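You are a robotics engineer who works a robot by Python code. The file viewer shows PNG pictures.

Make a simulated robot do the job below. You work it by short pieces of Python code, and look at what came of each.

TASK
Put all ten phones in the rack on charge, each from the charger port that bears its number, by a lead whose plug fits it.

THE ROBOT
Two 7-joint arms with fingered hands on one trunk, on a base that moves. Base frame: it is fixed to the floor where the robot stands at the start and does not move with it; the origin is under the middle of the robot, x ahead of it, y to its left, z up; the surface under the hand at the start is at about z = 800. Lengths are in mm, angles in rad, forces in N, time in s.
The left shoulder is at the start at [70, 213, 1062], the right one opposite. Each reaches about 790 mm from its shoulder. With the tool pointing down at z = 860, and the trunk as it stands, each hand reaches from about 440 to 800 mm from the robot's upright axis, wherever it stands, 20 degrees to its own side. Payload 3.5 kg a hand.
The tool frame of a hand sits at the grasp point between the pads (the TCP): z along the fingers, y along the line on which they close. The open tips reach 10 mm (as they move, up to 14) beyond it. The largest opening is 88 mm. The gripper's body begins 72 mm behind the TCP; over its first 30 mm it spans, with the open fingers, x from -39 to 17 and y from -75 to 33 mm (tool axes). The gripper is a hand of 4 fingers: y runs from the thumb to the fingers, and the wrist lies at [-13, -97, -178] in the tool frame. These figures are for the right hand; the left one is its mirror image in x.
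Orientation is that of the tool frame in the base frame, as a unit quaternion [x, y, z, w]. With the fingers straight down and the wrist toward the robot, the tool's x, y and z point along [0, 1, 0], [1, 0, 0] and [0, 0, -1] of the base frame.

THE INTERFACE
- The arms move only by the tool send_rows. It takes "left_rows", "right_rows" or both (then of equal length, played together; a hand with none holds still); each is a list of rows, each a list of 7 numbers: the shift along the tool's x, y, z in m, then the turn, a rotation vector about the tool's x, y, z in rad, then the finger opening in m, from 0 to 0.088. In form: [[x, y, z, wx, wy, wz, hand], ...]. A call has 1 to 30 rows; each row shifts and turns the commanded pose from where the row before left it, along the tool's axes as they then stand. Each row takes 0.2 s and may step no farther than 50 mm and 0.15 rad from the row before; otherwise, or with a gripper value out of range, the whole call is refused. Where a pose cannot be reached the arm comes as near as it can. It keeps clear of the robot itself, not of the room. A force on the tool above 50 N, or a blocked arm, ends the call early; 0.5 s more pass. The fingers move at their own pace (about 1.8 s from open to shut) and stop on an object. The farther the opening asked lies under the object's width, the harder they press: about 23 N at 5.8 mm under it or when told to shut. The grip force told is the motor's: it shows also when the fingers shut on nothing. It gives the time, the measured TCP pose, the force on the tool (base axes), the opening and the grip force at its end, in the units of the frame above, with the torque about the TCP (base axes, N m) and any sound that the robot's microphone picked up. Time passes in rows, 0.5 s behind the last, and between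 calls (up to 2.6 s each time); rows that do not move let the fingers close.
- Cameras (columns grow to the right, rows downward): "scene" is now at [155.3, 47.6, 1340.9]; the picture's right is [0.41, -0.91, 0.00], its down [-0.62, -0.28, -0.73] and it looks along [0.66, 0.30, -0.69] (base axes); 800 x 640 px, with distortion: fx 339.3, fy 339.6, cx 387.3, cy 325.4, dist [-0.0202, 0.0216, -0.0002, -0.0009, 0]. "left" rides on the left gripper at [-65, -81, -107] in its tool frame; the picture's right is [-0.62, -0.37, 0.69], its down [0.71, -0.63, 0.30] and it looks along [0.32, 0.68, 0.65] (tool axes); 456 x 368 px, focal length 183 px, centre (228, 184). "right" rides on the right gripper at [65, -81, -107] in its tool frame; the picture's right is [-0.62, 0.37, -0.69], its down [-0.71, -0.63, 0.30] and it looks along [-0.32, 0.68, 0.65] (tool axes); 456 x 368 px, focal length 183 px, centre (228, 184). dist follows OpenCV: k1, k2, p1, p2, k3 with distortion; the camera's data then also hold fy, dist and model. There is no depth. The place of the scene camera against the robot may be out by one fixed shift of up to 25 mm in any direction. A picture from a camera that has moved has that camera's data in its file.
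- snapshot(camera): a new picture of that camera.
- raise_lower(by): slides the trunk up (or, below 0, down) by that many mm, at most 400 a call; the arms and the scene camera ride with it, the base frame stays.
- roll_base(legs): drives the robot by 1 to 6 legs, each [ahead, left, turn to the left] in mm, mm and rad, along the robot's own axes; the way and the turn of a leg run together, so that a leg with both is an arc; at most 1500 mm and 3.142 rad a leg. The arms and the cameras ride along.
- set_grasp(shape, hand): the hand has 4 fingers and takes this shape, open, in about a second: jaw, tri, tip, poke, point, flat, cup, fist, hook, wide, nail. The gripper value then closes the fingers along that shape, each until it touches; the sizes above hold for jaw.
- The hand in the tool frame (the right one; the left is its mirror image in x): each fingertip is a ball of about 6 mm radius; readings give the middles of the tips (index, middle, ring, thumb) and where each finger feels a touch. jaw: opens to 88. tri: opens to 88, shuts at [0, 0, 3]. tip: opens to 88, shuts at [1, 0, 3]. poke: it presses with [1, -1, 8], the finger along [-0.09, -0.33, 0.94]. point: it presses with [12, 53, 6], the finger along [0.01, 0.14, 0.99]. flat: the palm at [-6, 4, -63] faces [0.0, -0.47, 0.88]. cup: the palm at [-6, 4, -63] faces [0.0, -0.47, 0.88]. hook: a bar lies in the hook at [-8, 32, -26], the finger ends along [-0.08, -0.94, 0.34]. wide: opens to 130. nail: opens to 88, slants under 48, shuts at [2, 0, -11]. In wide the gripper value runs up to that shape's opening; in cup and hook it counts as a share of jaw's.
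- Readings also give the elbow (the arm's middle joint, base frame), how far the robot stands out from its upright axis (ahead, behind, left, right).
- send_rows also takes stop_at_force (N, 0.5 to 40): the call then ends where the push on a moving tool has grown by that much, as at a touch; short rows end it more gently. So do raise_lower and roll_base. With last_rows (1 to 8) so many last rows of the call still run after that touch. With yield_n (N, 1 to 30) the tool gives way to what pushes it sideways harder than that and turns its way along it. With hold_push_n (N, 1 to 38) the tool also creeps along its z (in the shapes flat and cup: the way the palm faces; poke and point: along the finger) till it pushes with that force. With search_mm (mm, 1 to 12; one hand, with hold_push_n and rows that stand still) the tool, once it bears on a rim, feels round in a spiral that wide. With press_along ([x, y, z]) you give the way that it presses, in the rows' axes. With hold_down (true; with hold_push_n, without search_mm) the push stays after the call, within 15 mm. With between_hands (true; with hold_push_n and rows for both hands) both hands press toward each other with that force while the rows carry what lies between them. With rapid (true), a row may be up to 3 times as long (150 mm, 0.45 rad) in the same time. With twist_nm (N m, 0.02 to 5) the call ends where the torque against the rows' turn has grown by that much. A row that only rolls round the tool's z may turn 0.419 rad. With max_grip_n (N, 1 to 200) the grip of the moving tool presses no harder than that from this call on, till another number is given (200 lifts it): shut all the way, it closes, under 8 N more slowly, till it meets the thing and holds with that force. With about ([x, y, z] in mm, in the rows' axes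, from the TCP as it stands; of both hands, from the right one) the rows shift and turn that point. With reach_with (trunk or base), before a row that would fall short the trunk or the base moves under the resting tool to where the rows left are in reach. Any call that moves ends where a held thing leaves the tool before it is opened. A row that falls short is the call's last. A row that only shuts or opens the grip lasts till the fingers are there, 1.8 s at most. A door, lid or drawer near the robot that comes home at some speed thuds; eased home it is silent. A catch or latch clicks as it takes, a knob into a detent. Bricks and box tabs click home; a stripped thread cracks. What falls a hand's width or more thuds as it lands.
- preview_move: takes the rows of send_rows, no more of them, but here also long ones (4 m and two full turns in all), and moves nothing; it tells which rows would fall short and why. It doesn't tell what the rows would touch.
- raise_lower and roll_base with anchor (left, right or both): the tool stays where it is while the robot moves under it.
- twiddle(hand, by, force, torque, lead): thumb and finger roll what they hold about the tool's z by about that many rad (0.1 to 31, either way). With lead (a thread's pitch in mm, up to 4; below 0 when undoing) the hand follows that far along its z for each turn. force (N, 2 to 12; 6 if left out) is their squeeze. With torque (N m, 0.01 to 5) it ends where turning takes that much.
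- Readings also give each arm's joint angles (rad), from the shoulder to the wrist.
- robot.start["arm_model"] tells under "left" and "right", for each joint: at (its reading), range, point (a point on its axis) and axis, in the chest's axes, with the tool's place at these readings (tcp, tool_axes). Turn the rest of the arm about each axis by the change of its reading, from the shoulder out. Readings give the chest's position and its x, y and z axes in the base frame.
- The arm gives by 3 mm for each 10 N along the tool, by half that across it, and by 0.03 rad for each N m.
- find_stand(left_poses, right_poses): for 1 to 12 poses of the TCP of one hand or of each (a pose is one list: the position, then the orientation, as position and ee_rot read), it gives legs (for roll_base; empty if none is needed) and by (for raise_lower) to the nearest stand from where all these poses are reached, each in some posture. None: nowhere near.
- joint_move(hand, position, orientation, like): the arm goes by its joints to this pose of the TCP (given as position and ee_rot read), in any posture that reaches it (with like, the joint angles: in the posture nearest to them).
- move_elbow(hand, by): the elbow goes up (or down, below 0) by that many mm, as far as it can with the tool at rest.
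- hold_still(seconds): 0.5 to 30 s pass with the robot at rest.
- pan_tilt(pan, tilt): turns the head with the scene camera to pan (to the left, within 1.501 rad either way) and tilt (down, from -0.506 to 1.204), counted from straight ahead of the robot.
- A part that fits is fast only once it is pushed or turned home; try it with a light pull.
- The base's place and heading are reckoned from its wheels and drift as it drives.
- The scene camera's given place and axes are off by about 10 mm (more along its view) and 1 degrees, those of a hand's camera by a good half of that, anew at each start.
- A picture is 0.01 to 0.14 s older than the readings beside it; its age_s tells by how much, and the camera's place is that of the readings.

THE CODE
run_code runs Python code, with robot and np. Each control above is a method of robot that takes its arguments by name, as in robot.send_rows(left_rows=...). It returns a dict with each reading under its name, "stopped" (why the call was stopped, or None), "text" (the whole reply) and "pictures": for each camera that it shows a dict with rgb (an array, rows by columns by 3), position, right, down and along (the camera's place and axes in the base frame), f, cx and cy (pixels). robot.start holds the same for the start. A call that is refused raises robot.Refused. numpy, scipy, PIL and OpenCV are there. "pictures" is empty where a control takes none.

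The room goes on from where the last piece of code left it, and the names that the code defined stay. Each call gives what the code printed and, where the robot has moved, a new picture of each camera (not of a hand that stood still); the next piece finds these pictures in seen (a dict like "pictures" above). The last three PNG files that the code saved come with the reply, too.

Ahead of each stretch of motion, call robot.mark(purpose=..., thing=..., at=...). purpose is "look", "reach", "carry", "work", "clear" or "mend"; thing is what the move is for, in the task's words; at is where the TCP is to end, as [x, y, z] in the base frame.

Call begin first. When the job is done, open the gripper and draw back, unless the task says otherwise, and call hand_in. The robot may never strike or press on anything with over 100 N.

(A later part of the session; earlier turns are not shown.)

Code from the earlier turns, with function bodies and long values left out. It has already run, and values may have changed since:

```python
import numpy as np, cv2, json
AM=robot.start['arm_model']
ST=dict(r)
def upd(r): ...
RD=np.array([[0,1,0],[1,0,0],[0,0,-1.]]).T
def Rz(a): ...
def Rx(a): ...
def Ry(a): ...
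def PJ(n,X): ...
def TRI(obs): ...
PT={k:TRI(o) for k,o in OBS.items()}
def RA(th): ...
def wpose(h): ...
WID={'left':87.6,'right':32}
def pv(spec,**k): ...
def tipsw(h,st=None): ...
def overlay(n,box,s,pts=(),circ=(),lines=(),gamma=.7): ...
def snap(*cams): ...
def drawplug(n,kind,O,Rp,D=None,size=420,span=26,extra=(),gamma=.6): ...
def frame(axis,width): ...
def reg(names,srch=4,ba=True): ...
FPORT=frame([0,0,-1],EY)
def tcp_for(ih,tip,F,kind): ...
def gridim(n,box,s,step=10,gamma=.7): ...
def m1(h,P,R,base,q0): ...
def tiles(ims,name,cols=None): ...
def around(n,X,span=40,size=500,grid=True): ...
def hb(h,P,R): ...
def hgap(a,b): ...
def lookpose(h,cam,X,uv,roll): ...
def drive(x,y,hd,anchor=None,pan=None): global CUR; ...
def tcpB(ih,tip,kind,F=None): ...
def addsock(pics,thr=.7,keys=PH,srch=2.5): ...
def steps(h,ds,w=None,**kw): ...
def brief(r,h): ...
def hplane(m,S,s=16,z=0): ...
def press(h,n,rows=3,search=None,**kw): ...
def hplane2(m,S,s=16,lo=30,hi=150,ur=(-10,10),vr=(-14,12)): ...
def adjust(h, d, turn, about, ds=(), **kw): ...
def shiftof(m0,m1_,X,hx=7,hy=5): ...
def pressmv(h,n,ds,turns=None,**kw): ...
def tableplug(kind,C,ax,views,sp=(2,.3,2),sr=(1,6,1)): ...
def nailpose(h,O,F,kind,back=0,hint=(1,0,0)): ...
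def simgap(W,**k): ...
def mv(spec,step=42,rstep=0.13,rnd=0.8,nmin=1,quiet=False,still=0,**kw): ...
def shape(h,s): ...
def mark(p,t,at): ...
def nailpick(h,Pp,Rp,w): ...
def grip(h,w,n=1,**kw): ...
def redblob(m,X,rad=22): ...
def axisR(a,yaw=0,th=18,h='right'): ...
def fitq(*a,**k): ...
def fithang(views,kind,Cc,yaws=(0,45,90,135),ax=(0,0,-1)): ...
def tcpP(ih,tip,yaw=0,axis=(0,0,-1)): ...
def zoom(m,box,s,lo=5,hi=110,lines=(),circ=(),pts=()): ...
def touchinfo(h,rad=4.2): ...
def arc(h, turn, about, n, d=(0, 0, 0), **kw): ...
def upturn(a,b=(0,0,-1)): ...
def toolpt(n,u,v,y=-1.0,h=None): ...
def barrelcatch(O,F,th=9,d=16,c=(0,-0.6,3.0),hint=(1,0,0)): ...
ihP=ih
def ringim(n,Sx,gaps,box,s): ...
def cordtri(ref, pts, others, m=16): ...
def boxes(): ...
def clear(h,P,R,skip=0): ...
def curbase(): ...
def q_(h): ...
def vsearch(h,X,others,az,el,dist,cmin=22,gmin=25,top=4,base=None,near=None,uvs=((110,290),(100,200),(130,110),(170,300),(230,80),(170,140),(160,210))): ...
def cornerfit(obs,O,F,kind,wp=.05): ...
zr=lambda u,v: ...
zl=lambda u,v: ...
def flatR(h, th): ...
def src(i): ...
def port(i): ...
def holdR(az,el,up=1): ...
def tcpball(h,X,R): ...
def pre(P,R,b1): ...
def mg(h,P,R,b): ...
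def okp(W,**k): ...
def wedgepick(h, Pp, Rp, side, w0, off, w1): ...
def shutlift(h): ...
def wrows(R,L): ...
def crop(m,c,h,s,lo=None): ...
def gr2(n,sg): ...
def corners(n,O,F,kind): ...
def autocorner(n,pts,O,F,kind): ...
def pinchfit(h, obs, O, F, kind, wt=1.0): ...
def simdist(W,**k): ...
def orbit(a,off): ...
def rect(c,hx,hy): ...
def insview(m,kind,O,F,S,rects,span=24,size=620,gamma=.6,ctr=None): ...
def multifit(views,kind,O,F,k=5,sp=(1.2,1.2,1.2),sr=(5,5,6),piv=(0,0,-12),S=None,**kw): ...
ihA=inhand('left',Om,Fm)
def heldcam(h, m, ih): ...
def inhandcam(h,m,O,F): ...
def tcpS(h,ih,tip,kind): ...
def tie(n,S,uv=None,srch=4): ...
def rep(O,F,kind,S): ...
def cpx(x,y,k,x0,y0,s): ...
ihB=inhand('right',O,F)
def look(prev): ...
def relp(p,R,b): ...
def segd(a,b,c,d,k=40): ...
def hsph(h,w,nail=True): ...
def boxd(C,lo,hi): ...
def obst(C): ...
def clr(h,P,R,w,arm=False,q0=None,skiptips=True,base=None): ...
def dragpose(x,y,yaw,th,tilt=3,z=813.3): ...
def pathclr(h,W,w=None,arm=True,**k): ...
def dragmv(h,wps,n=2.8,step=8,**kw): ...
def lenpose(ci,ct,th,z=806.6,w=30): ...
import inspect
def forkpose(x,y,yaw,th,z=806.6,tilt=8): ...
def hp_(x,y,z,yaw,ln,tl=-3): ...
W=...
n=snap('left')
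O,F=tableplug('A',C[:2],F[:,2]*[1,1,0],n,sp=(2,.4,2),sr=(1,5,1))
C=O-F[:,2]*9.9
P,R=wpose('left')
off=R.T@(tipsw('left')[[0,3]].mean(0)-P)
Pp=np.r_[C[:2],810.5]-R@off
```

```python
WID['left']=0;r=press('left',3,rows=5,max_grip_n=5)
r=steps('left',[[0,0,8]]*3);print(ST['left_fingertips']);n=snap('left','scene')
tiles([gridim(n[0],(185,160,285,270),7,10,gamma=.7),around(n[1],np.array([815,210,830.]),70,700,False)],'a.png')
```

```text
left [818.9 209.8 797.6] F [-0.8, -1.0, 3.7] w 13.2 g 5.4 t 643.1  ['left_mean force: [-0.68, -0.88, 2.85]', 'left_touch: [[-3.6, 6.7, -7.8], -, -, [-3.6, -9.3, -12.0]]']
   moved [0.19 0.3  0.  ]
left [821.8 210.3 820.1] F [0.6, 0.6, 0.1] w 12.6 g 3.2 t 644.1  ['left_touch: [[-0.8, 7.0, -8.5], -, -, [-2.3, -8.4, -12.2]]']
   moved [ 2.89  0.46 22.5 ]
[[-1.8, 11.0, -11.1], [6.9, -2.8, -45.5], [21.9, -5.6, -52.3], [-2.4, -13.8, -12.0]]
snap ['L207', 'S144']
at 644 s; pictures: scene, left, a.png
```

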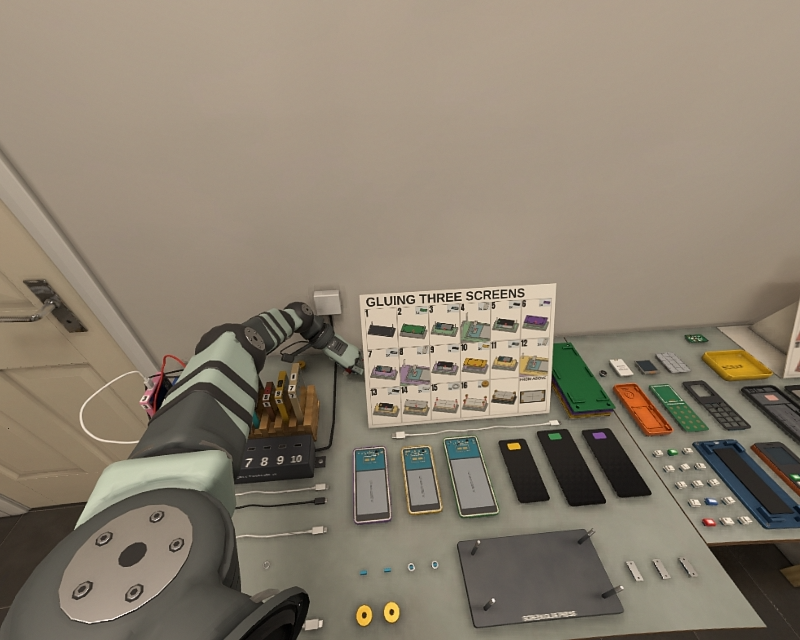

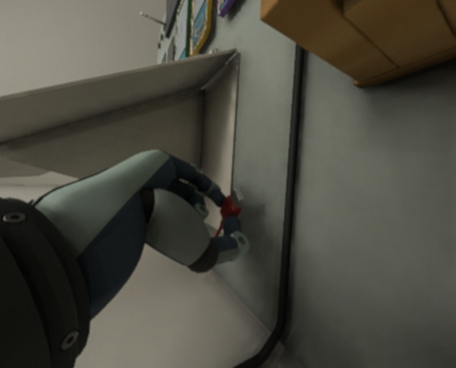

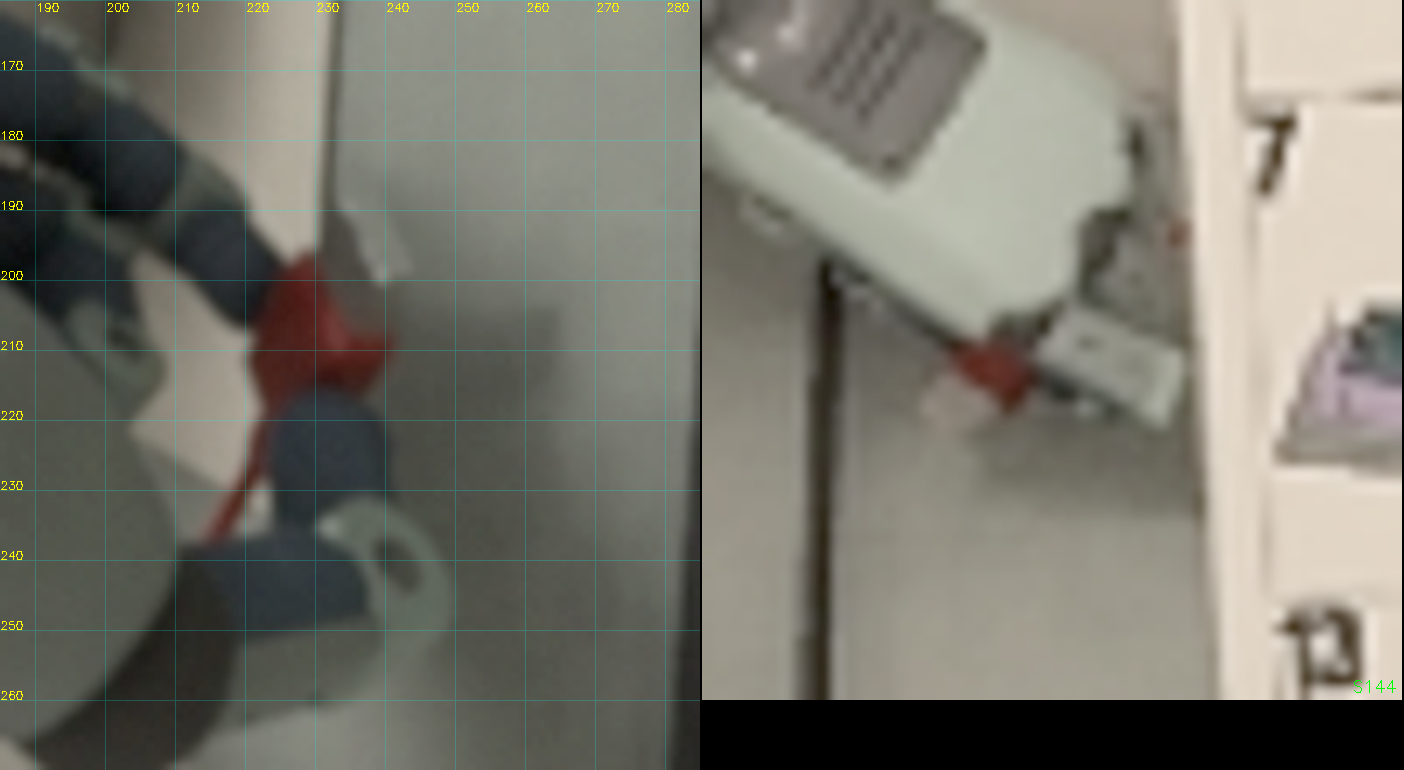

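```python
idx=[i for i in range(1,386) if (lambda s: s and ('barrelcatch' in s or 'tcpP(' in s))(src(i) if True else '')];print(idx)
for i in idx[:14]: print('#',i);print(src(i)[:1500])
```

```text
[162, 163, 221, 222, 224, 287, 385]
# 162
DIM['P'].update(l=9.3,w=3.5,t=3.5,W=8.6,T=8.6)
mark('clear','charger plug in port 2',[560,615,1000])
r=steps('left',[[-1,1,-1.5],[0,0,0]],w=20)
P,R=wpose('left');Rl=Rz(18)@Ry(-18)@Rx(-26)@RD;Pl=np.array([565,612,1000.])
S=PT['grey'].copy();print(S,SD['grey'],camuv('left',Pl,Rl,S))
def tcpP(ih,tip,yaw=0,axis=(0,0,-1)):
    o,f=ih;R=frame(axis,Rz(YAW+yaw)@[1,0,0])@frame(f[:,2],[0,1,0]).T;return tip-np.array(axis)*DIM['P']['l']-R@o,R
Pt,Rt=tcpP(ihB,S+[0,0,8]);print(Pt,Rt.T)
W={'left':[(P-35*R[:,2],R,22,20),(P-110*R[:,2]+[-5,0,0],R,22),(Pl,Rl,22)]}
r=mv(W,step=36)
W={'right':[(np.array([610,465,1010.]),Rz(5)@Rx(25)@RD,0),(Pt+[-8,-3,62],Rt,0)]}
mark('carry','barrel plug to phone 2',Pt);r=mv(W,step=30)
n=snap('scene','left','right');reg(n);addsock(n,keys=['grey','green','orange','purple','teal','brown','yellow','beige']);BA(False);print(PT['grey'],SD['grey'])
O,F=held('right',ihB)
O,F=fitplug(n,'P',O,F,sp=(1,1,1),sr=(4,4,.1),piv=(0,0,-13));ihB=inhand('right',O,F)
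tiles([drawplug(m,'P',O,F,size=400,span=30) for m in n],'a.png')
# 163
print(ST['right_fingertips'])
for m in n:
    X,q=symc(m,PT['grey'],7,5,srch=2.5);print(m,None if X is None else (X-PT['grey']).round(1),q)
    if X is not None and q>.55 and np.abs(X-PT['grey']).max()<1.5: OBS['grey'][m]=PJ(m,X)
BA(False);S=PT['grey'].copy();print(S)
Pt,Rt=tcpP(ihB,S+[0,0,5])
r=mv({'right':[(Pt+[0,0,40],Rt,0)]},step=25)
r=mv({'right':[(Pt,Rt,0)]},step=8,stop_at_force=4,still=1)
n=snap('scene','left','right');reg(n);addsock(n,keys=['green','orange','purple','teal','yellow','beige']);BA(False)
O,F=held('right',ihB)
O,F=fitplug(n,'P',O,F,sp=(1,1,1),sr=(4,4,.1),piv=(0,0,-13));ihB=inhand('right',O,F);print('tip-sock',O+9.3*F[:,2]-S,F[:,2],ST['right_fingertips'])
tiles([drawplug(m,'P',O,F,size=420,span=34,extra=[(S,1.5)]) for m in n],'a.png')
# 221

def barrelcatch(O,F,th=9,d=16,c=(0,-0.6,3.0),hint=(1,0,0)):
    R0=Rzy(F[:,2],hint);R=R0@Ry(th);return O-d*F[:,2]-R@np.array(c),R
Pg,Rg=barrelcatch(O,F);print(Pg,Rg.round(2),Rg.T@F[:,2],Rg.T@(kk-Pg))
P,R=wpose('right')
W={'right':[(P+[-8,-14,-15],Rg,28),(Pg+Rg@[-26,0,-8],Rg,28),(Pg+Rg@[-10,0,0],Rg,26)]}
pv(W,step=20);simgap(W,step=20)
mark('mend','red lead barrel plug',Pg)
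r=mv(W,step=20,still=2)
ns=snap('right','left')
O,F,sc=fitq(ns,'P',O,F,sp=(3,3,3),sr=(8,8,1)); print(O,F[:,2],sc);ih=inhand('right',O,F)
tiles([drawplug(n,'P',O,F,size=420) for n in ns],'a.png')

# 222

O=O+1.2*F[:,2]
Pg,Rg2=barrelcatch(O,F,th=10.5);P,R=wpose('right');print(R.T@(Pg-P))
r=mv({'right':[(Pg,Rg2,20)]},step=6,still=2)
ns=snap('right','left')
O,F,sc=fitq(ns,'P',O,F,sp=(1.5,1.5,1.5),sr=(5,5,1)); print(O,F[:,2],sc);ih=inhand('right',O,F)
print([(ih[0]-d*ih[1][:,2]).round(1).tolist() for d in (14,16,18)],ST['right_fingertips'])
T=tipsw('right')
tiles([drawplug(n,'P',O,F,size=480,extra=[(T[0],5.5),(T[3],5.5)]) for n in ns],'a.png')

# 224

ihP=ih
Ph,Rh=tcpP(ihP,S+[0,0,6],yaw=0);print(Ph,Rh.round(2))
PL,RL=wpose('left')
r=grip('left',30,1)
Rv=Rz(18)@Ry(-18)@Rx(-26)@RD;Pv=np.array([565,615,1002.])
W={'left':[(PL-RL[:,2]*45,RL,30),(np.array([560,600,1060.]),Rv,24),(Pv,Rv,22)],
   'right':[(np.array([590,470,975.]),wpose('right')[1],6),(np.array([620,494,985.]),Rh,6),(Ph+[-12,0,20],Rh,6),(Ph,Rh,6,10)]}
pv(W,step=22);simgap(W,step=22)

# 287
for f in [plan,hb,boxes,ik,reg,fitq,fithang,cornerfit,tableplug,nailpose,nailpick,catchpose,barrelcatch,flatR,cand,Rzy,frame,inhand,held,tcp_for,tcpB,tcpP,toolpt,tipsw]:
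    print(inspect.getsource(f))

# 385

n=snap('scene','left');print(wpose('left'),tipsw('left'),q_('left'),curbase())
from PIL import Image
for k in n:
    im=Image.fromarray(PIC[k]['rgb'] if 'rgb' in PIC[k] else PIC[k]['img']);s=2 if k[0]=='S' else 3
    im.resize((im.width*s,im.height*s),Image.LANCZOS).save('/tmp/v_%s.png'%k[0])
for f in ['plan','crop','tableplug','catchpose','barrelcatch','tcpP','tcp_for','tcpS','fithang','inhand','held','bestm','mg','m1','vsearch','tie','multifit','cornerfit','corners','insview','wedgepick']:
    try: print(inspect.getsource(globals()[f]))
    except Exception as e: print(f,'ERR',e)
at 644 s; pictures: none, as the robot has not moved
```

```python
Rh=Rz(-30)@Rx(32)@RD
W={'left':[(*hp_(822,215,875,-118,-18,0),0,24),(*hp_(824,230,965,-98,-14,0),0),(np.array([826,246,1060.]),Rz(-70)@Rx(8)@Ry(-10)@RD,0),(np.array([822,245,1150.]),Rz(-45)@Rx(22)@Ry(-15)@RD,0),(np.array([800,236,1205.]),Rz(-35)@Rx(30)@Ry(-15)@RD,0,22)]}
pathclr('left',W,step=30);pv(W,step=30)
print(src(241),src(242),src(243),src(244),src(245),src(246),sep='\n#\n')
```

```text
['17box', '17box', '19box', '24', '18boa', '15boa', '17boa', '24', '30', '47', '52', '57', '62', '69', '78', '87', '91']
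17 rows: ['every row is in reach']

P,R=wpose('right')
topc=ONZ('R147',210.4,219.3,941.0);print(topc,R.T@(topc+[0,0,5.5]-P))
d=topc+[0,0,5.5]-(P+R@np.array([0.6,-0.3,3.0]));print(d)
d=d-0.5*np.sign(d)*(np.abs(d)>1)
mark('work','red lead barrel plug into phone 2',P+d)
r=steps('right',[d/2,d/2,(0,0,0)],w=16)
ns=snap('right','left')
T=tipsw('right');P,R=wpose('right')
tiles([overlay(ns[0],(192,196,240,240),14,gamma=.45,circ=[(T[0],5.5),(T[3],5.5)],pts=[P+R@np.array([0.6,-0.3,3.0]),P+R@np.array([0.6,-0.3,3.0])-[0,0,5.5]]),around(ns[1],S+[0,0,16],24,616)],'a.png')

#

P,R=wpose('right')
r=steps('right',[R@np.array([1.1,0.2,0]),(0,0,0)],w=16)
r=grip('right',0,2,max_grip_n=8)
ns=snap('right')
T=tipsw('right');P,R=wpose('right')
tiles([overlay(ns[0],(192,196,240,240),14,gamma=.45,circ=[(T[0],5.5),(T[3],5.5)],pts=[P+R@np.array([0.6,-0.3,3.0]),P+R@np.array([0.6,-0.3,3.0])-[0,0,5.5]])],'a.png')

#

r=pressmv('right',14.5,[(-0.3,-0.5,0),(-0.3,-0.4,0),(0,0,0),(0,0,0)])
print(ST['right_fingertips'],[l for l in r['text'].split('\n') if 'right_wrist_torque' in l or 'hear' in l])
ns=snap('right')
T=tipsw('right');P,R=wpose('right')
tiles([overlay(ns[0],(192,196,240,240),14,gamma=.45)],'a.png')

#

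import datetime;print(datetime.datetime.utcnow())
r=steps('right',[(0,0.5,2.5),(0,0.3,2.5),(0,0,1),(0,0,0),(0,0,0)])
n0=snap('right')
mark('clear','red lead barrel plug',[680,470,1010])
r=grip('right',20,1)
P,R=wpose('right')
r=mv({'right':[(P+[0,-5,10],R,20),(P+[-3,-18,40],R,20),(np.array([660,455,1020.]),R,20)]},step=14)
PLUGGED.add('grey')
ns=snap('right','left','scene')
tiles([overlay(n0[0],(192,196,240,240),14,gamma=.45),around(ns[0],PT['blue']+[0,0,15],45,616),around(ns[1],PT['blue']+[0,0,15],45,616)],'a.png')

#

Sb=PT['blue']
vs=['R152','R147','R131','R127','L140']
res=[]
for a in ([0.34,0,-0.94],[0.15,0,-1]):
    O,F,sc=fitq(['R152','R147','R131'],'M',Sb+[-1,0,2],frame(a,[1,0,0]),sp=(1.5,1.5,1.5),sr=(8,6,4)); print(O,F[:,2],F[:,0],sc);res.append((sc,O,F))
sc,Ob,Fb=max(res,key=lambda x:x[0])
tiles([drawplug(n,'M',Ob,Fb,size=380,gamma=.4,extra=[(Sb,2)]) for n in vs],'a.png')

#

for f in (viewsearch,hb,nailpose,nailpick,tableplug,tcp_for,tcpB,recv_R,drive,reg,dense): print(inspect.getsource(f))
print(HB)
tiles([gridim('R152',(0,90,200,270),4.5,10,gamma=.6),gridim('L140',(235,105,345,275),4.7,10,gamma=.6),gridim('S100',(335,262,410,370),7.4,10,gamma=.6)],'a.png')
at 644 s; pictures: scene
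```

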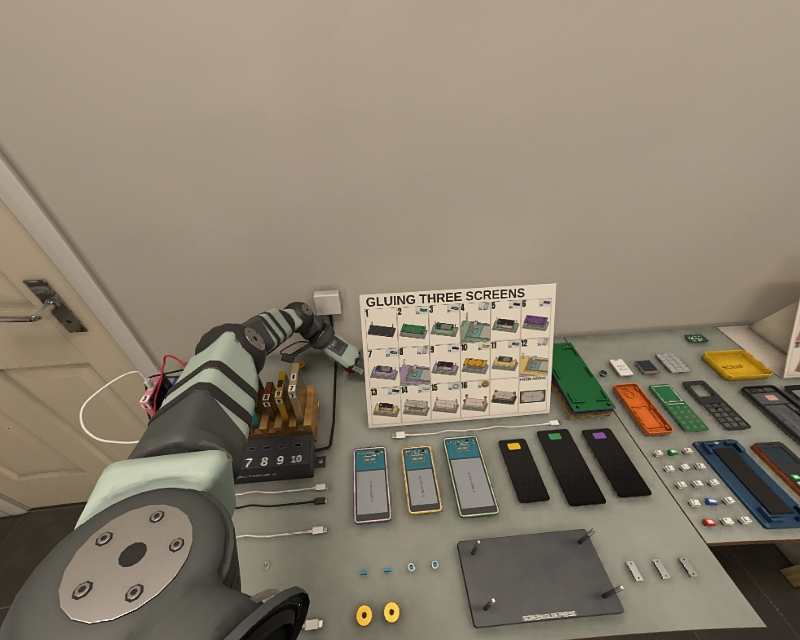

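```python
W={'left':[(*hp_(822,215,875,-118,-18,0),0,24),(*hp_(824,230,965,-98,-14,0),0),(np.array([826,246,1060.]),Rz(-70)@Rx(0)@Ry(-6)@RD,0),(np.array([820,245,1150.]),Rz(-50)@Rx(-16)@Ry(-12)@RD,0),(np.array([795,236,1205.]),Rz(-40)@Rx(-26)@Ry(-14)@RD,0,22)]}
pathclr('left',W,step=28)
if okp(W,step=28):
    mark('carry','red lead for phone 5',W['left'][-1][0]);r=mv(W,step=28,still=2);n=snap('scene','left')
    tiles([around(n[0],np.array([800,236,1000.]),260,900,False)],'a.png')
```

```text
['17box', '17box', '19box', '24', '18boa', '15boa', '16boa', '22', '28', '35', '32', '30', '29', '32', '39', '48', '53']
left [ 792.3  233.  1205.9] F [0.2, -0.5, 0.3] w 12.1 g 3.5 t 648.4  ['left_mean force: [0.05, 0.11, -0.38]', 'left_touch: [[-0.9, 7.6, -8.6], -, -, [-1.4, -10.4, -10.9]]']
   err [-2.7 -2.9  0.9] [ 0.2 -0.1 -0.4] q [3.0, 1.4, 0.7, 1.4, 1.1, -0.4, -1.2]
snap ['S145', 'L208']
at 649 s; pictures: scene, left, a.png
```

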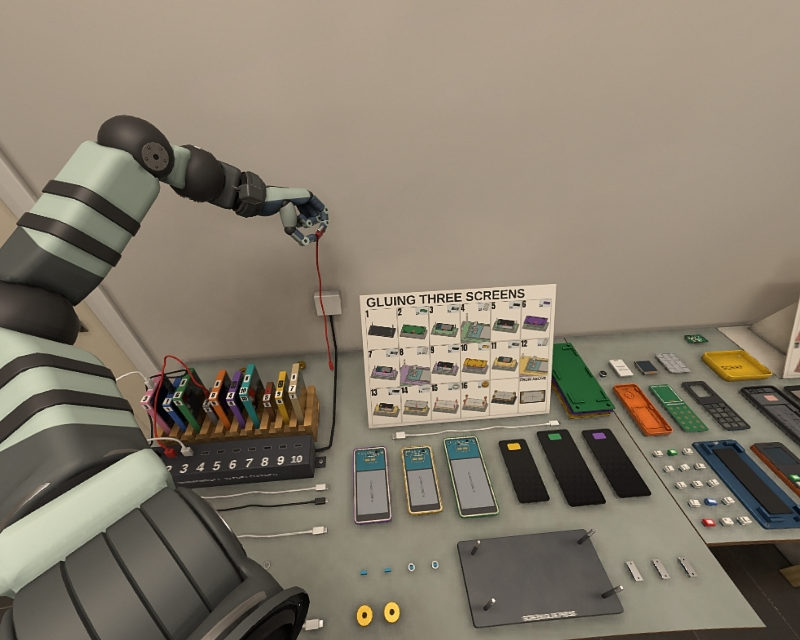

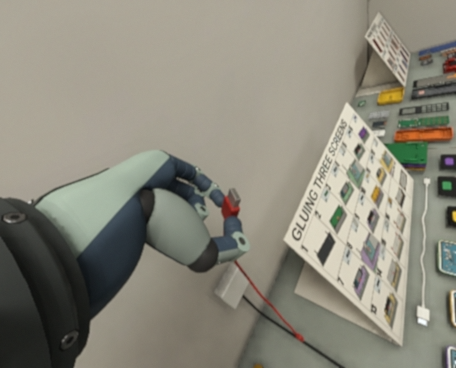

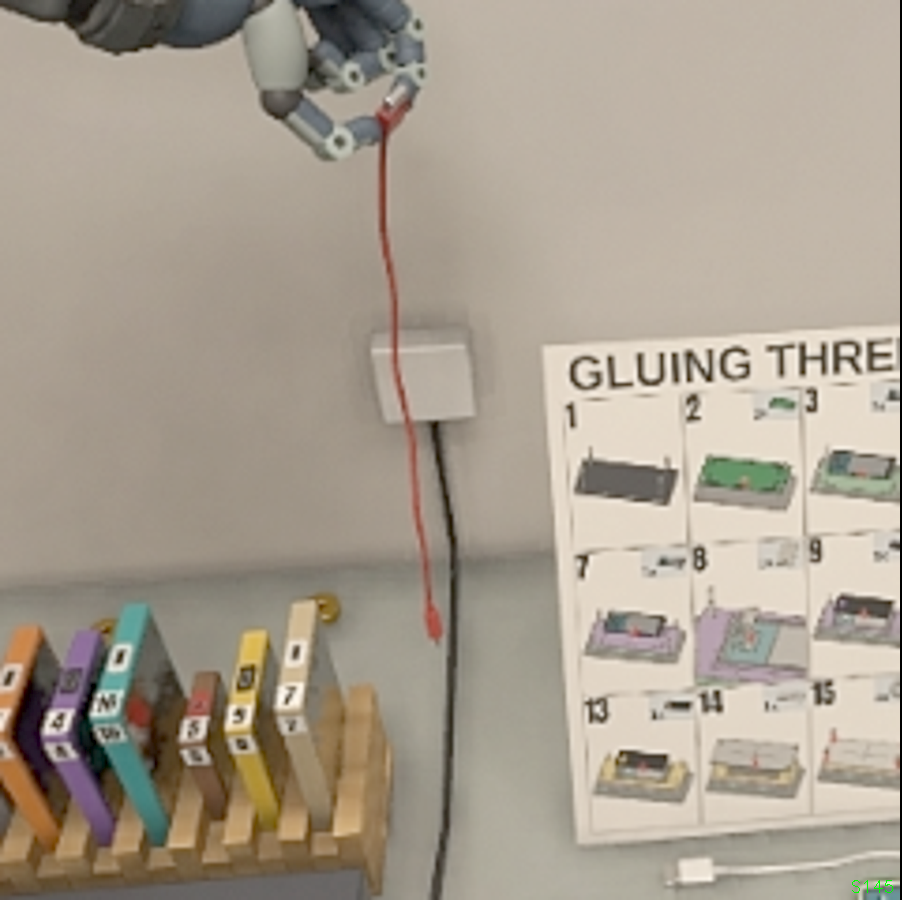

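```python
print('barrel',TRI({'S145':(331,364.5),'L208':(300,337)}),ihA,ihB,ihP)
def tb(b):
    o={}
    for k,kind in(('purple','M'),('green','C'),('yellow','M'),('beige','C'),('orange','C'),('teal','C')): o[k]=mg('right',*tcpS('right',ihB,PT[k],'C'),b)
    o['brown']=mg('right',*tcpP(ihP,PT['brown']),b)
    for i in(4,5,6,7,8,9,10): o[i]=mg('left',*tcp_for(ihA,port(i),FPORT,'A'),b)
    for x in(532,506,473,328,303): o['A%d'%x]=mg('left',[x,620,797],RD,b)
    return o
for b in[(88,372,1210,25),(88,350,1210,18),(85,330,1210,15),(80,380,1210,12),(88,330,1210,25)]: print(b,tb(b))
```

```text
barrel [790.98 257.52 882.07] (array([ 3.43, -1.41, 14.4 ]), array([[-0.96,  0.05,  0.28],
       [-0.05, -1.  ,  0.02],
       [ 0.28,  0.  ,  0.96]])) (array([-3.61, -4.09, 15.91]), array([[-0.95, -0.08, -0.31],
       [ 0.11, -0.99, -0.08],
       [-0.3 , -0.11,  0.95]])) (array([-1.99, -1.36, 19.68]), array([[ 0.02, -0.99, -0.16],
       [ 1.  ,  0.02, -0.04],
       [ 0.04, -0.15,  0.99]]))
(88, 372, 1210, 25) {'purple': 0.99, 'green': 0.79, 'yellow': 1.01, 'beige': 0.93, 'orange': 0.93, 'teal': 1.01, 'brown': 0.62, 4: 0.54, 5: 0.47, 6: 0.4, 7: 0.32, 8: 0.24, 9: 0.16, 10: 0.07, 'A532': 0.77, 'A506': 0.78, 'A473': 0.65, 'A328': 0.22, 'A303': 0.17}
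(88, 350, 1210, 18) {'purple': 0.74, 'green': 0.46, 'yellow': 0.92, 'beige': 0.93, 'orange': 0.66, 'teal': 0.81, 'brown': 0.72, 4: 0.73, 5: 0.66, 6: 0.59, 7: 0.52, 8: 0.44, 9: 0.36, 10: 0.28, 'A532': 0.79, 'A506': 0.68, 'A473': 0.56, 'A328': 0.18, 'A303': 0.14}
(85, 330, 1210, 15) {'purple': 0.57, 'green': -1, 'yellow': 0.78, 'beige': 0.85, 'orange': 0.45, 'teal': 0.66, 'brown': 0.68, 4: 0.83, 5: 0.77, 6: 0.69, 7: 0.62, 8: 0.54, 9: 0.46, 10: 0.38, 'A532': 0.76, 'A506': 0.67, 'A473': 0.55, 'A328': 0.18, 'A303': 0.14}
(80, 380, 1210, 12) {'purple': 0.58, 'green': -1, 'yellow': 0.73, 'beige': 0.76, 'orange': 0.46, 'teal': 0.67, 'brown': 0.75, 4: 0.77, 5: 0.7, 6: 0.62, 7: 0.54, 8: 0.46, 9: 0.38, 10: 0.3, 'A532': 0.71, 'A506': 0.61, 'A473': 0.5, 'A328': 0.14, 'A303': 0.09}
(88, 330, 1210, 25) {'purple': 0.89, 'green': 0.66, 'yellow': 1.05, 'beige': 0.97, 'orange': 0.82, 'teal': 0.97, 'brown': 0.7, 4: 0.63, 5: 0.57, 6: 0.5, 7: 0.43, 8: 0.35, 9: 0.27, 10: 0.19, 'A532': 0.81, 'A506': 0.81, 'A473': 0.68, 'A328': 0.26, 'A303': 0.21}
at 649 s; pictures: none, as the robot has not moved
```

```python
print(AM['left']['range']);B5=(88,345,1210,20);b0=curbase()
for p in([480,420,1205],[500,380,1205],[500,330,1205],[520,400,1205]):
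  for yw,rx,ry in((-20,-26,-14),(-30,-26,-25),(-10,-30,-25),(-40,-26,-30)):
    R_=Rz(yw)@Rx(rx)@Ry(ry)@RD;print(p,yw,rx,ry,[mg('left',p,R_,np.array(b0)*(1-t)+np.array(B5)*t) for t in(0,.33,.66,1)])
for p in([480,420,885],[500,400,885],[500,350,885]):
    print(p,[mg('right',p,Rz(y)@RD@Ry(12),B5) for y in(0,20,40,60)])
```

```text
[[-1.15192, 2.96706], [-0.40143, 2.56563], [-2.56563, 2.56563], [0.03491, 2.51327], [-1.46608, 1.46608], [-2.00713, 2.00713], [-3.00197, 3.00197]]
[480, 420, 1205] -20 -26 -14 [-1, -1, 0.03, 0.35]
[480, 420, 1205] -30 -26 -25 [-1, -1, -1, 0.28]
[480, 420, 1205] -10 -30 -25 [-1, -1, -1, 0.15]
[480, 420, 1205] -40 -26 -30 [-1, -1, 0.02, 0.31]
[500, 380, 1205] -20 -26 -14 [-1, -1, 0.09, 0.46]
[500, 380, 1205] -30 -26 -25 [-1, -1, 0.02, 0.37]
[500, 380, 1205] -10 -30 -25 [-1, -1, -1, 0.26]
[500, 380, 1205] -40 -26 -30 [-1, -1, 0.06, 0.39]
[500, 330, 1205] -20 -26 -14 [-1, -1, 0.12, 0.52]
[500, 330, 1205] -30 -26 -25 [-1, -1, 0.03, 0.42]
[500, 330, 1205] -10 -30 -25 [-1, -1, -1, 0.34]
[500, 330, 1205] -40 -26 -30 [-1, -1, 0.06, 0.43]
[520, 400, 1205] -20 -26 -14 [-1, 0.0, 0.17, 0.52]
[520, 400, 1205] -30 -26 -25 [-1, -1, 0.1, 0.44]
[520, 400, 1205] -10 -30 -25 [-1, -1, -1, 0.32]
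[520, 400, 1205] -40 -26 -30 [-1, 0.02, 0.15, 0.47]
[480, 420, 885] [0.27, 0.23, 0.27, 0.35]
[500, 400, 885] [0.26, 0.24, 0.29, 0.39]
[500, 350, 885] [0.14, 0.15, 0.21, 0.32]
at 649 s; pictures: none, as the robot has not moved
```

```python
out=[];q0=q_('left')
for p in([510,400,1200],[520,330,1200]):
  for yw in(-60,-40,-20,0):
    for rx in(-15,0,15):
      for ry in(-10,-30,-50):
        R_=Rz(yw)@Rx(rx)@Ry(ry)@RD;m_=[m1('left',np.array(p,float),R_,np.array(b0)*(1-t)+np.array(B5)*t,q0) for t in(0,.5,1)];out.append((min(m_),p,yw,rx,ry,m_))
out.sort(key=lambda o:-o[0])
for o in out[:14]: print(o)
```

```text
(0.13, [520, 330, 1200], -60, -15, -10, [0.13, 0.38, 0.58])
(0.09, [520, 330, 1200], -60, -15, -30, [0.09, 0.16, 0.68])
(0.04, [520, 330, 1200], -60, 0, -30, [0.04, 0.08, 0.6])
(0.02, [520, 330, 1200], -40, -15, -10, [0.02, 0.21, 0.61])
(0.0, [510, 400, 1200], -60, -15, -30, [0.0, 0.19, 0.61])
(0.0, [510, 400, 1200], -60, 0, -30, [0.0, 0.1, 0.52])
(0.0, [510, 400, 1200], -60, 15, -30, [0.0, 0.0, 0.43])
(0.0, [520, 330, 1200], -60, -15, -50, [0.0, 0.01, 0.51])
(0.0, [520, 330, 1200], -60, 0, -10, [0.0, 0.26, 0.58])
(-3.0, [520, 330, 1200], -60, 0, -50, [0.0, -3.0, 0.48])
(-5.0, [510, 400, 1200], -40, -15, -30, [-3.0, -5.0, 0.39])
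(-8.0, [520, 330, 1200], -60, 15, -30, [-8.0, -2.0, 0.52])
(-8.0, [520, 330, 1200], -60, 15, -50, [-4.0, -8.0, 0.45])
(-9.0, [520, 330, 1200], -60, 15, -10, [-9.0, 0.14, 0.56])
at 649 s; pictures: none, as the robot has not moved
```

```python
Pf=np.array([485,435,1205.]);Rf=Rz(-20)@Rx(-24)@Ry(-14)@RD
rel=Rz(-20)@(Pf-[88,345,0]);Pn,Rn=relp(rel,Rz(-20)@Rf,b0);print(rel,Pn)
W={'left':[(np.array([690,215,1207.]),Rz(-48)@Rx(-22)@Ry(-12)@RD,0),(np.array([590,185,1207.]),Rz(-60)@Rx(-22)@Ry(-12)@RD,0),(np.array([480,50,1207.]),Rz(-72)@Rx(-22)@Ry(-13)@RD,0),(Pn,Rn,0,24)]}
simgap(W,step=32)
if okp(W,step=32):
    mark('carry','red lead for phone 5',Pf);r=mv(W,step=32)
    n=snap('scene');tiles([around(n[0],Pn-[0,0,170],300,800,False)],'a.png')
```

```text
[ 403.84  -51.21 1205.  ] [ 380.58 -113.87 1205.  ]
gaps [621, 598, 576, 555, 535, 513, 484, 454, 422, 391, 360, 330, 304, 281, 260, 239, 218, 198, 179, 161, 152]
left [ 382.1 -113.3 1207.2] F [0.7, 0.3, -0.8] w 10.8 g 3.0 t 657.5  ['left_touch: [[-3.2, 7.3, -9.8], -, -, [-3.0, -8.6, -10.4]]']
   err [1.6 0.6 2.4] [ 0.2 -0.1  0.4] q [2.3, 0.6, 1.4, 2.2, 0.7, -0.0, -0.3]
snap ['S146']
at 658 s; pictures: scene, left, a.png
```

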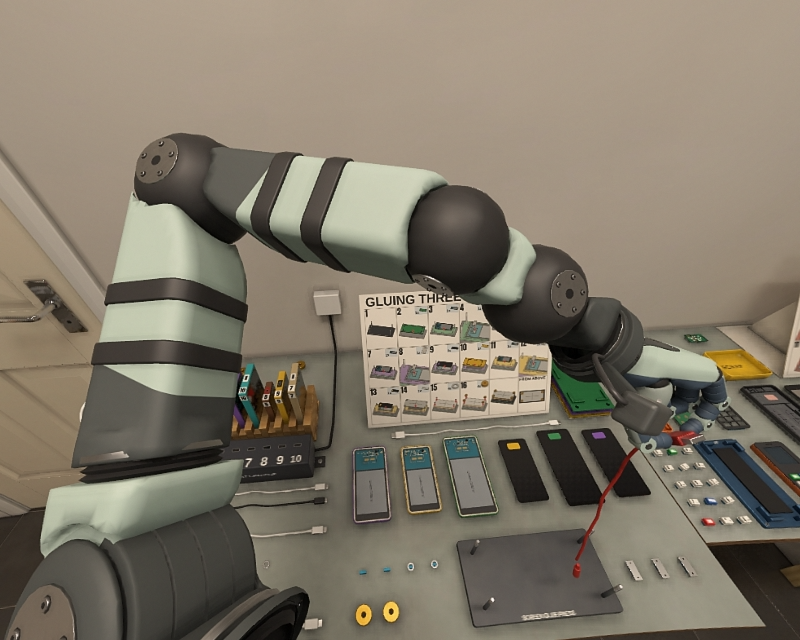

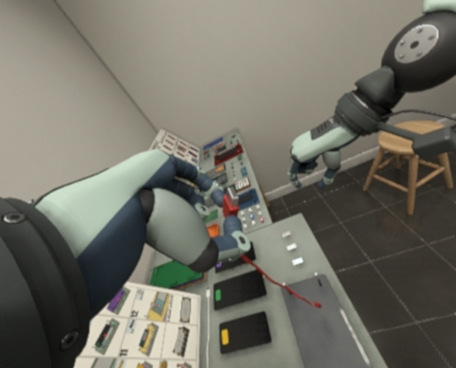

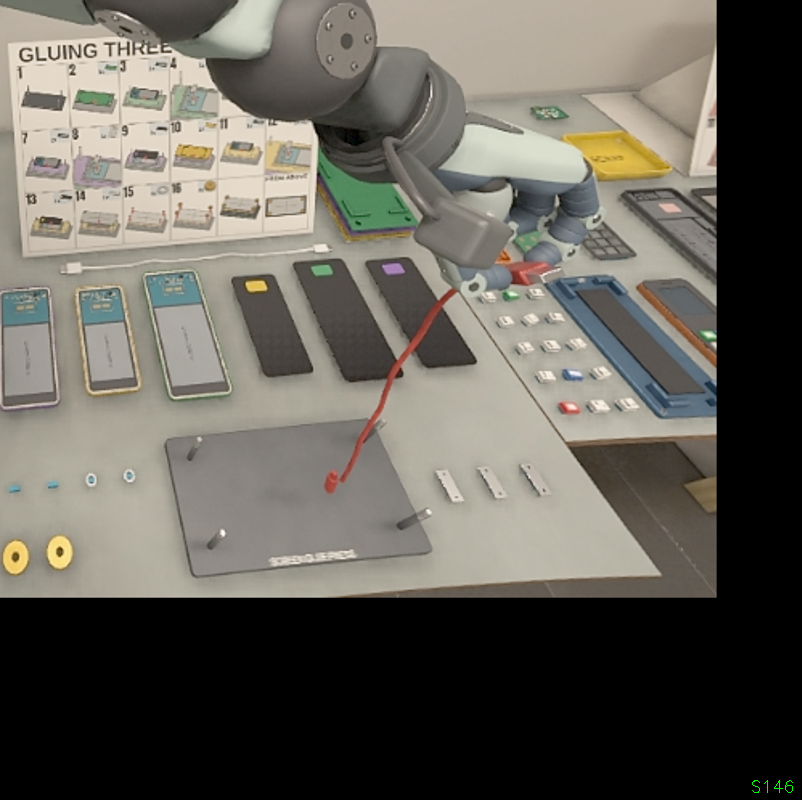

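```python
n=snap('left','scene');print(ST['left_fingertips'],ST['left_opening'] if 'left_opening' in ST else [k for k in ST])
tiles([overlay('L207',(205,180,255,240),9,gamma=.7),overlay(n[0],(205,180,255,240),9,gamma=.7),overlay(n[1],(655,410,715,460),10.8,gamma=.8)],'a.png')
```

```text
snap ['L209', 'S147']
[[-3.4, 9.8, -10.3], [6.7, -2.8, -45.5], [21.4, -3.5, -50.7], [-1.6, -14.6, -10.3]] ['stopped', 'text', 't', 'left_position', 'left_ee_rot', 'left_contact_force', 'left_wrist_torque', 'left_width', 'left_grip_force', 'left_shape', 'left_fingertips', 'left_joint angles', 'left_elbow', 'right_position', 'right_ee_rot', 'right_contact_force', 'right_wrist_torque', 'right_width', 'right_grip_force', 'right_shape', 'right_fingertips', 'right_joint angles', 'right_elbow', 'trunk travel left (down, up)', 'robot x, y, heading', 'stands out', 'chest position', 'chest axes', 'head pan, tilt', 'pictures', "right joints allow a turn about the tool's z of", 'cut short', "left joints allow a turn about the tool's z of", 'taken', 'right_touch', 'stopped in row 6 (right hand)', 'left_mean force', 'right_mean force', 'stopped in row 3 (right hand)', 'left_touch', 'stopped in row 8 (left hand)', 'the left tool went since the first touch', 'heard', 'stopped in row 14 (left hand)', 'stopped in row 4 (right hand)', 'stopped in row 6 (left hand)', 'stopped in row 8 (right hand)', 'stopped in row 5 (left hand)', 'stopped in row 7 (right hand)']
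at 661 s; pictures: a.png
```

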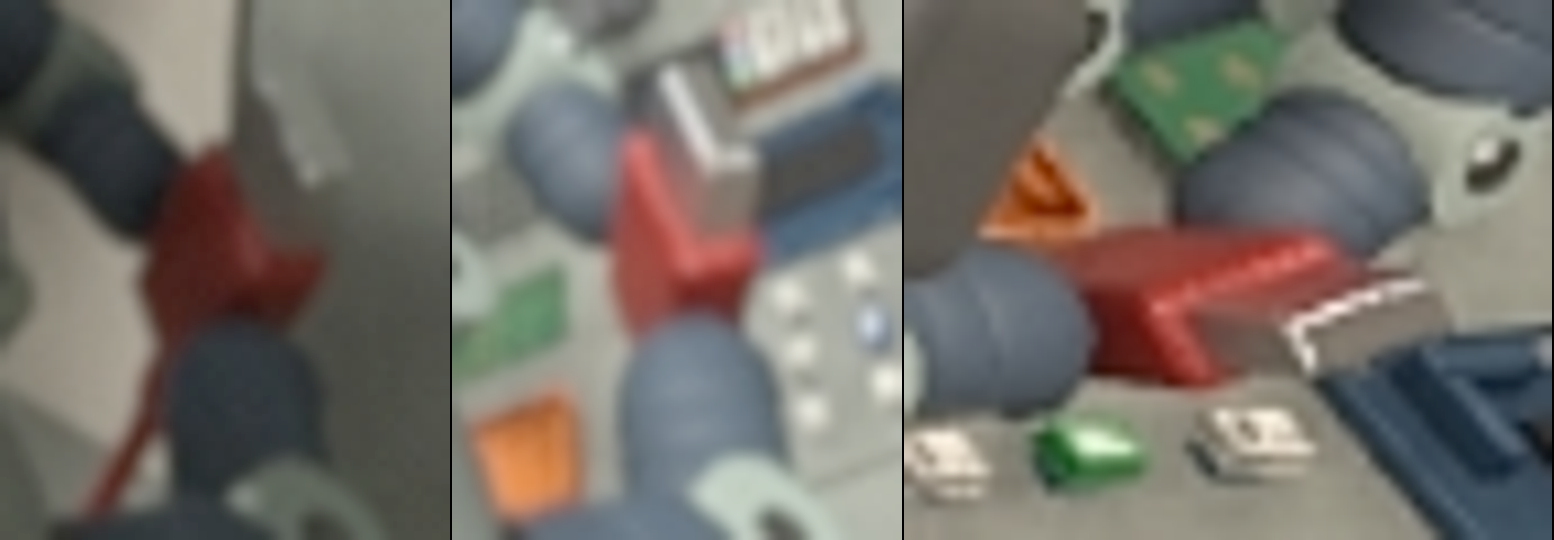

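```python
r=drive(88,345,20);r=upd(robot.pan_tilt(pan=0.05,tilt=0.9))
n=snap('scene','left','right');reg(n,srch=14);reg(n);print(curbase(),wpose('left')[0],wpose('right')[0],ST['left_width'],ST['left_grip_force'])
```

```text
left [487.9, 442.3, 1207.2] [0.781, 0.577, -0.101, 0.214] F [-0.5, 0.1, 0.3] T [0.01, 0.01, 0.0] w 10.7 g 2.6 q [2.304, 0.639, 1.412, 2.162, 0.67, -0.044, -0.274] elb [208.3, 780.4, 1374.9]
right [569.9, 285.2, 1059.5] [0.409, 0.904, 0.115, 0.052] F [0.2, 0.3, 0.4] T [0.02, -0.02, 0.02] w 27.0 g 0.1 q [2.48, 1.368, 0.843, 2.503, 0.857, 0.365, -0.909] elb [390.9, -72.4, 1264.9]
t 667.3 stopped None ['left_touch: [[-3.6, 6.7, -9.2], -, -, [-3.3, -9.2, -11.5]]']
stand 6 [ 93.3  346.8    0.35]
snap ['S148', 'L210', 'R213']
{'S148': (22, array([-0.1,  0.1, -0. , -0.4, -0.4, -0.2])), 'L210': (9, array([ 0.1, -0. ,  0.2,  0.3, -0.1, -0.5])), 'R213': (14, array([-0.1, -0.1,  0.1,  0. ,  0.1,  0.8]))}
{'S148': (22, array([-0. ,  0.1, -0. , -0.4, -0.5, -0.5])), 'L210': (9, array([ 0.1, -0. ,  0.2,  0.3, -0.2, -0.6])), 'R213': (15, array([-0. , -0.2, -0.1, -0.3,  0.1,  0.8]))}
[np.float64(94.5), np.float64(345.6), np.float64(1210.8), np.float64(20.28270594763114)] [ 482.76  438.61 1206.92] [ 565.01  281.45 1059.64] 10.7 2.9
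at 670 s; pictures: scene, right, left
```

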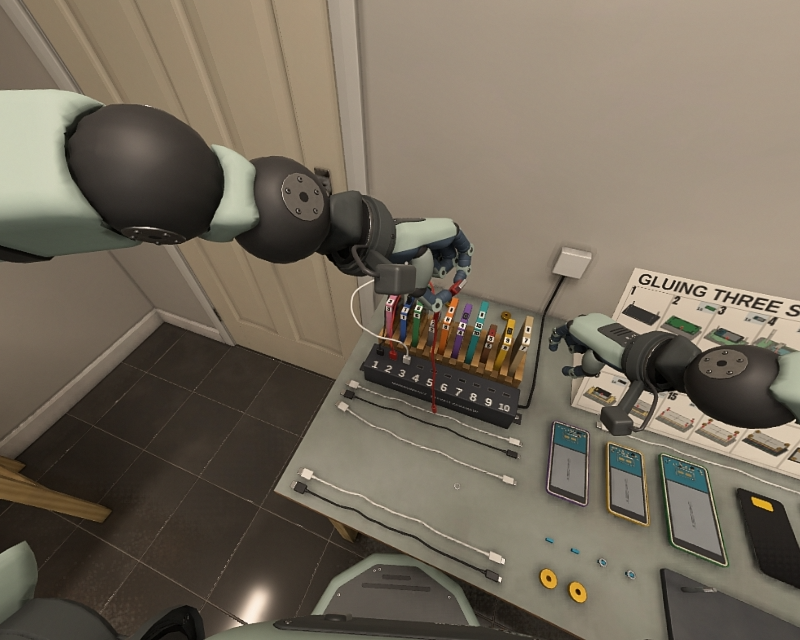

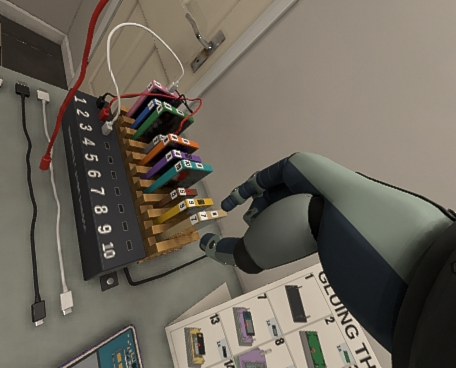

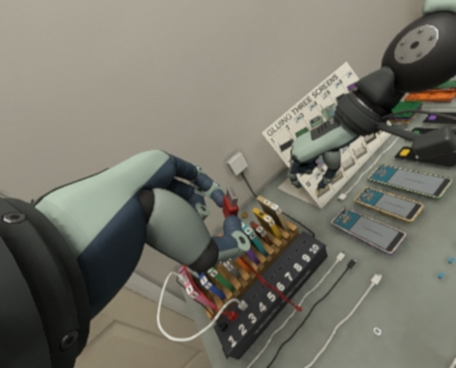

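```python
n=snap('scene','left','right');reg(n)
tiles([gridim(n[0],(415,385,455,425),12,10,gamma=.7),gridim(n[1],(280,290,320,330),12,10,gamma=.7),gridim(n[2],(22,135,72,185),9.6,10,gamma=.7)],'a.png')
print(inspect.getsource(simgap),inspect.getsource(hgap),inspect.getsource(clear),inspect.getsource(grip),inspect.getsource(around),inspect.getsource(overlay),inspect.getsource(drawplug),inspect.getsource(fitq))
```

```text
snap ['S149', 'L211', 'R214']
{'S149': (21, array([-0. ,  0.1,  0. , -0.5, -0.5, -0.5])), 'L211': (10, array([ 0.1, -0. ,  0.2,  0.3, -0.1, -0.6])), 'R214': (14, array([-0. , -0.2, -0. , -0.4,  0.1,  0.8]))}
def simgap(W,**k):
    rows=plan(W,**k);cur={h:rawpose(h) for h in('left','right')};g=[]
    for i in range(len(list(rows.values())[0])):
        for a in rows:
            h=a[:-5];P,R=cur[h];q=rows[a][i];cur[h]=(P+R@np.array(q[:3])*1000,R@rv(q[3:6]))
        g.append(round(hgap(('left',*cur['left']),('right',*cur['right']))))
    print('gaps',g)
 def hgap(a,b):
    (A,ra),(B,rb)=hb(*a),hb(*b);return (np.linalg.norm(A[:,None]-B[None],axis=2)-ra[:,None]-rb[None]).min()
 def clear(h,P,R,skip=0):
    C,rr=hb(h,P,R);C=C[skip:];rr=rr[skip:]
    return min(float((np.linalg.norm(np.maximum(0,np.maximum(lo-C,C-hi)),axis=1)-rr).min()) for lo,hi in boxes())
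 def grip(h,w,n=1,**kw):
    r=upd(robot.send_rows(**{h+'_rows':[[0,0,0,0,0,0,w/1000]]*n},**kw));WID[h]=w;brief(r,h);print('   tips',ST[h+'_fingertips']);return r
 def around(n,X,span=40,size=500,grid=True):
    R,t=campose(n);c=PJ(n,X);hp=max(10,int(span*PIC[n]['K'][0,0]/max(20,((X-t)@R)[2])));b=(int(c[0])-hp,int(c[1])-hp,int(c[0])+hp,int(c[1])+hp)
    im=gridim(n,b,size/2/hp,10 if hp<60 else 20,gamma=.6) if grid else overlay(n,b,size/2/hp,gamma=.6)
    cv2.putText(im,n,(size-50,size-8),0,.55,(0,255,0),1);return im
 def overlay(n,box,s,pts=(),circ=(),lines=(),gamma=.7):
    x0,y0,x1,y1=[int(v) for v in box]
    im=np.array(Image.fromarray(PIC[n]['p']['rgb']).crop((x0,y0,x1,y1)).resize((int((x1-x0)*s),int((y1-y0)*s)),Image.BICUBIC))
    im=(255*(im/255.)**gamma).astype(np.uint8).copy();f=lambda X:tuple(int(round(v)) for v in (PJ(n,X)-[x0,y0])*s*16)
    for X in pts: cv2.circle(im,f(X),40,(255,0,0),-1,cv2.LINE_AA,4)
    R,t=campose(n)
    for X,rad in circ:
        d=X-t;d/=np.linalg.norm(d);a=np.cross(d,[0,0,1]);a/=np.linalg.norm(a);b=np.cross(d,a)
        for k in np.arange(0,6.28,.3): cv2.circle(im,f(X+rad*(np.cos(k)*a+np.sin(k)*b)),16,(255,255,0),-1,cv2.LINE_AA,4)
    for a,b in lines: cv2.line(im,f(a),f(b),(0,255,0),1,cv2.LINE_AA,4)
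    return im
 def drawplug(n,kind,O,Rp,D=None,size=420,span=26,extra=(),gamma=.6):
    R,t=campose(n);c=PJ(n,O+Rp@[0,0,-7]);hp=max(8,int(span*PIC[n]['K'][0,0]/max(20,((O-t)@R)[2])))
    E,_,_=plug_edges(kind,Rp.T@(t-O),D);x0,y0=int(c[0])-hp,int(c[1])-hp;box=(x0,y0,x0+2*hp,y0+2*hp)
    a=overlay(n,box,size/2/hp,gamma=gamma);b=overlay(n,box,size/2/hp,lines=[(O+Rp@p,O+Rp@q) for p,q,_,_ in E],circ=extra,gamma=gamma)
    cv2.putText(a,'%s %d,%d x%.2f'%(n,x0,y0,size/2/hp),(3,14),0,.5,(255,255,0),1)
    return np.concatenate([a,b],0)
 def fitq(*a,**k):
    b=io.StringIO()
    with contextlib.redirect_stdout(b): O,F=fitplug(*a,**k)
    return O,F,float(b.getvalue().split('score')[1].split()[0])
at 673 s; pictures: a.png
```

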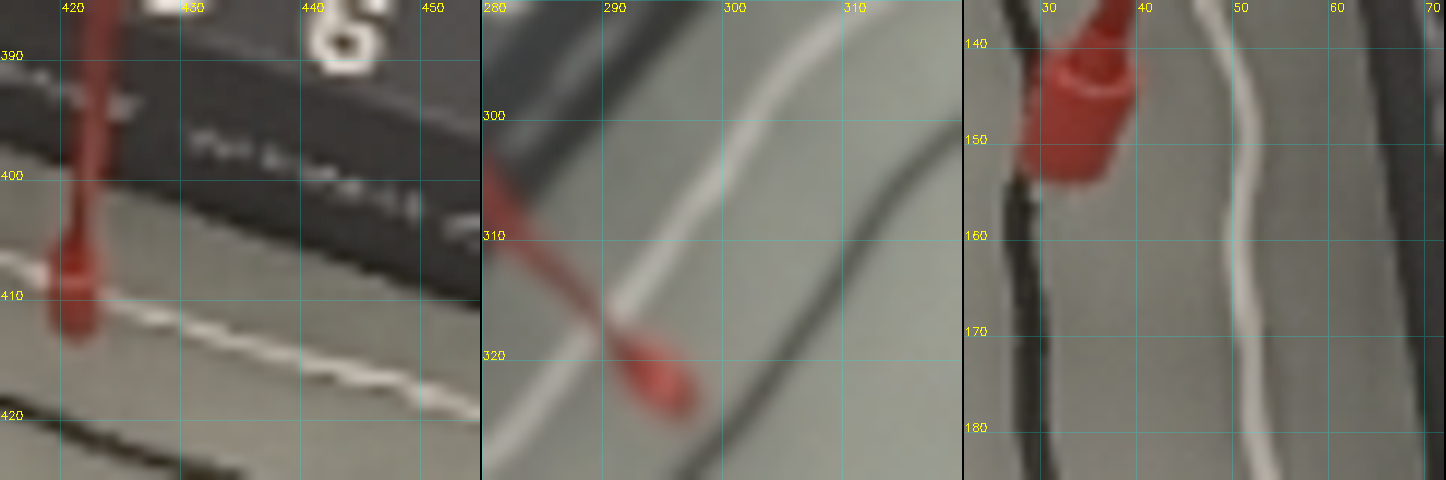

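```python
c=TRI({n[0]:(421.2,409.3),n[1]:(295,322),n[2]:(33.7,147)});print(c,[PJ(m,c).round(1) for m in n])
O,F,sc=fitq(n,'P',c+[0,0,-10],frame([0,0,-1],[1,0,0]),sp=(2,2,2),sr=(10,10,1));print(O,F[:,2],sc)
b=curbase()
for yw in(0,15,30):
    Pg,Rg=barrelcatch(O,F,th=10,d=15,c=(0,-.6,3.5),hint=Rz(yw)@[1,0,0]);print(yw,Pg.round(),Rg[:,2].round(2),mg('right',Pg,Rg,b),clear('right',Pg,Rg))
tiles([drawplug(m,'P',O,F,size=380) for m in n],'a.png')
```

```text
[501.59 459.7  871.35] [array([421.3, 409.3]), array([295. , 322.1]), array([ 33.7, 147. ])]
[501.96 459.18 862.11] [ 0.02 -0.09 -1.  ] 98.3
0 [502. 460. 881.] [ 0.02  0.09 -1.  ] 0.2 35.4810480180801
15 [502. 460. 881.] [-0.02  0.08 -1.  ] 0.38 35.338809400211204
30 [502. 461. 881.] [-0.06  0.06 -1.  ] 0.42 35.80097388457763
at 673 s; pictures: a.png
```

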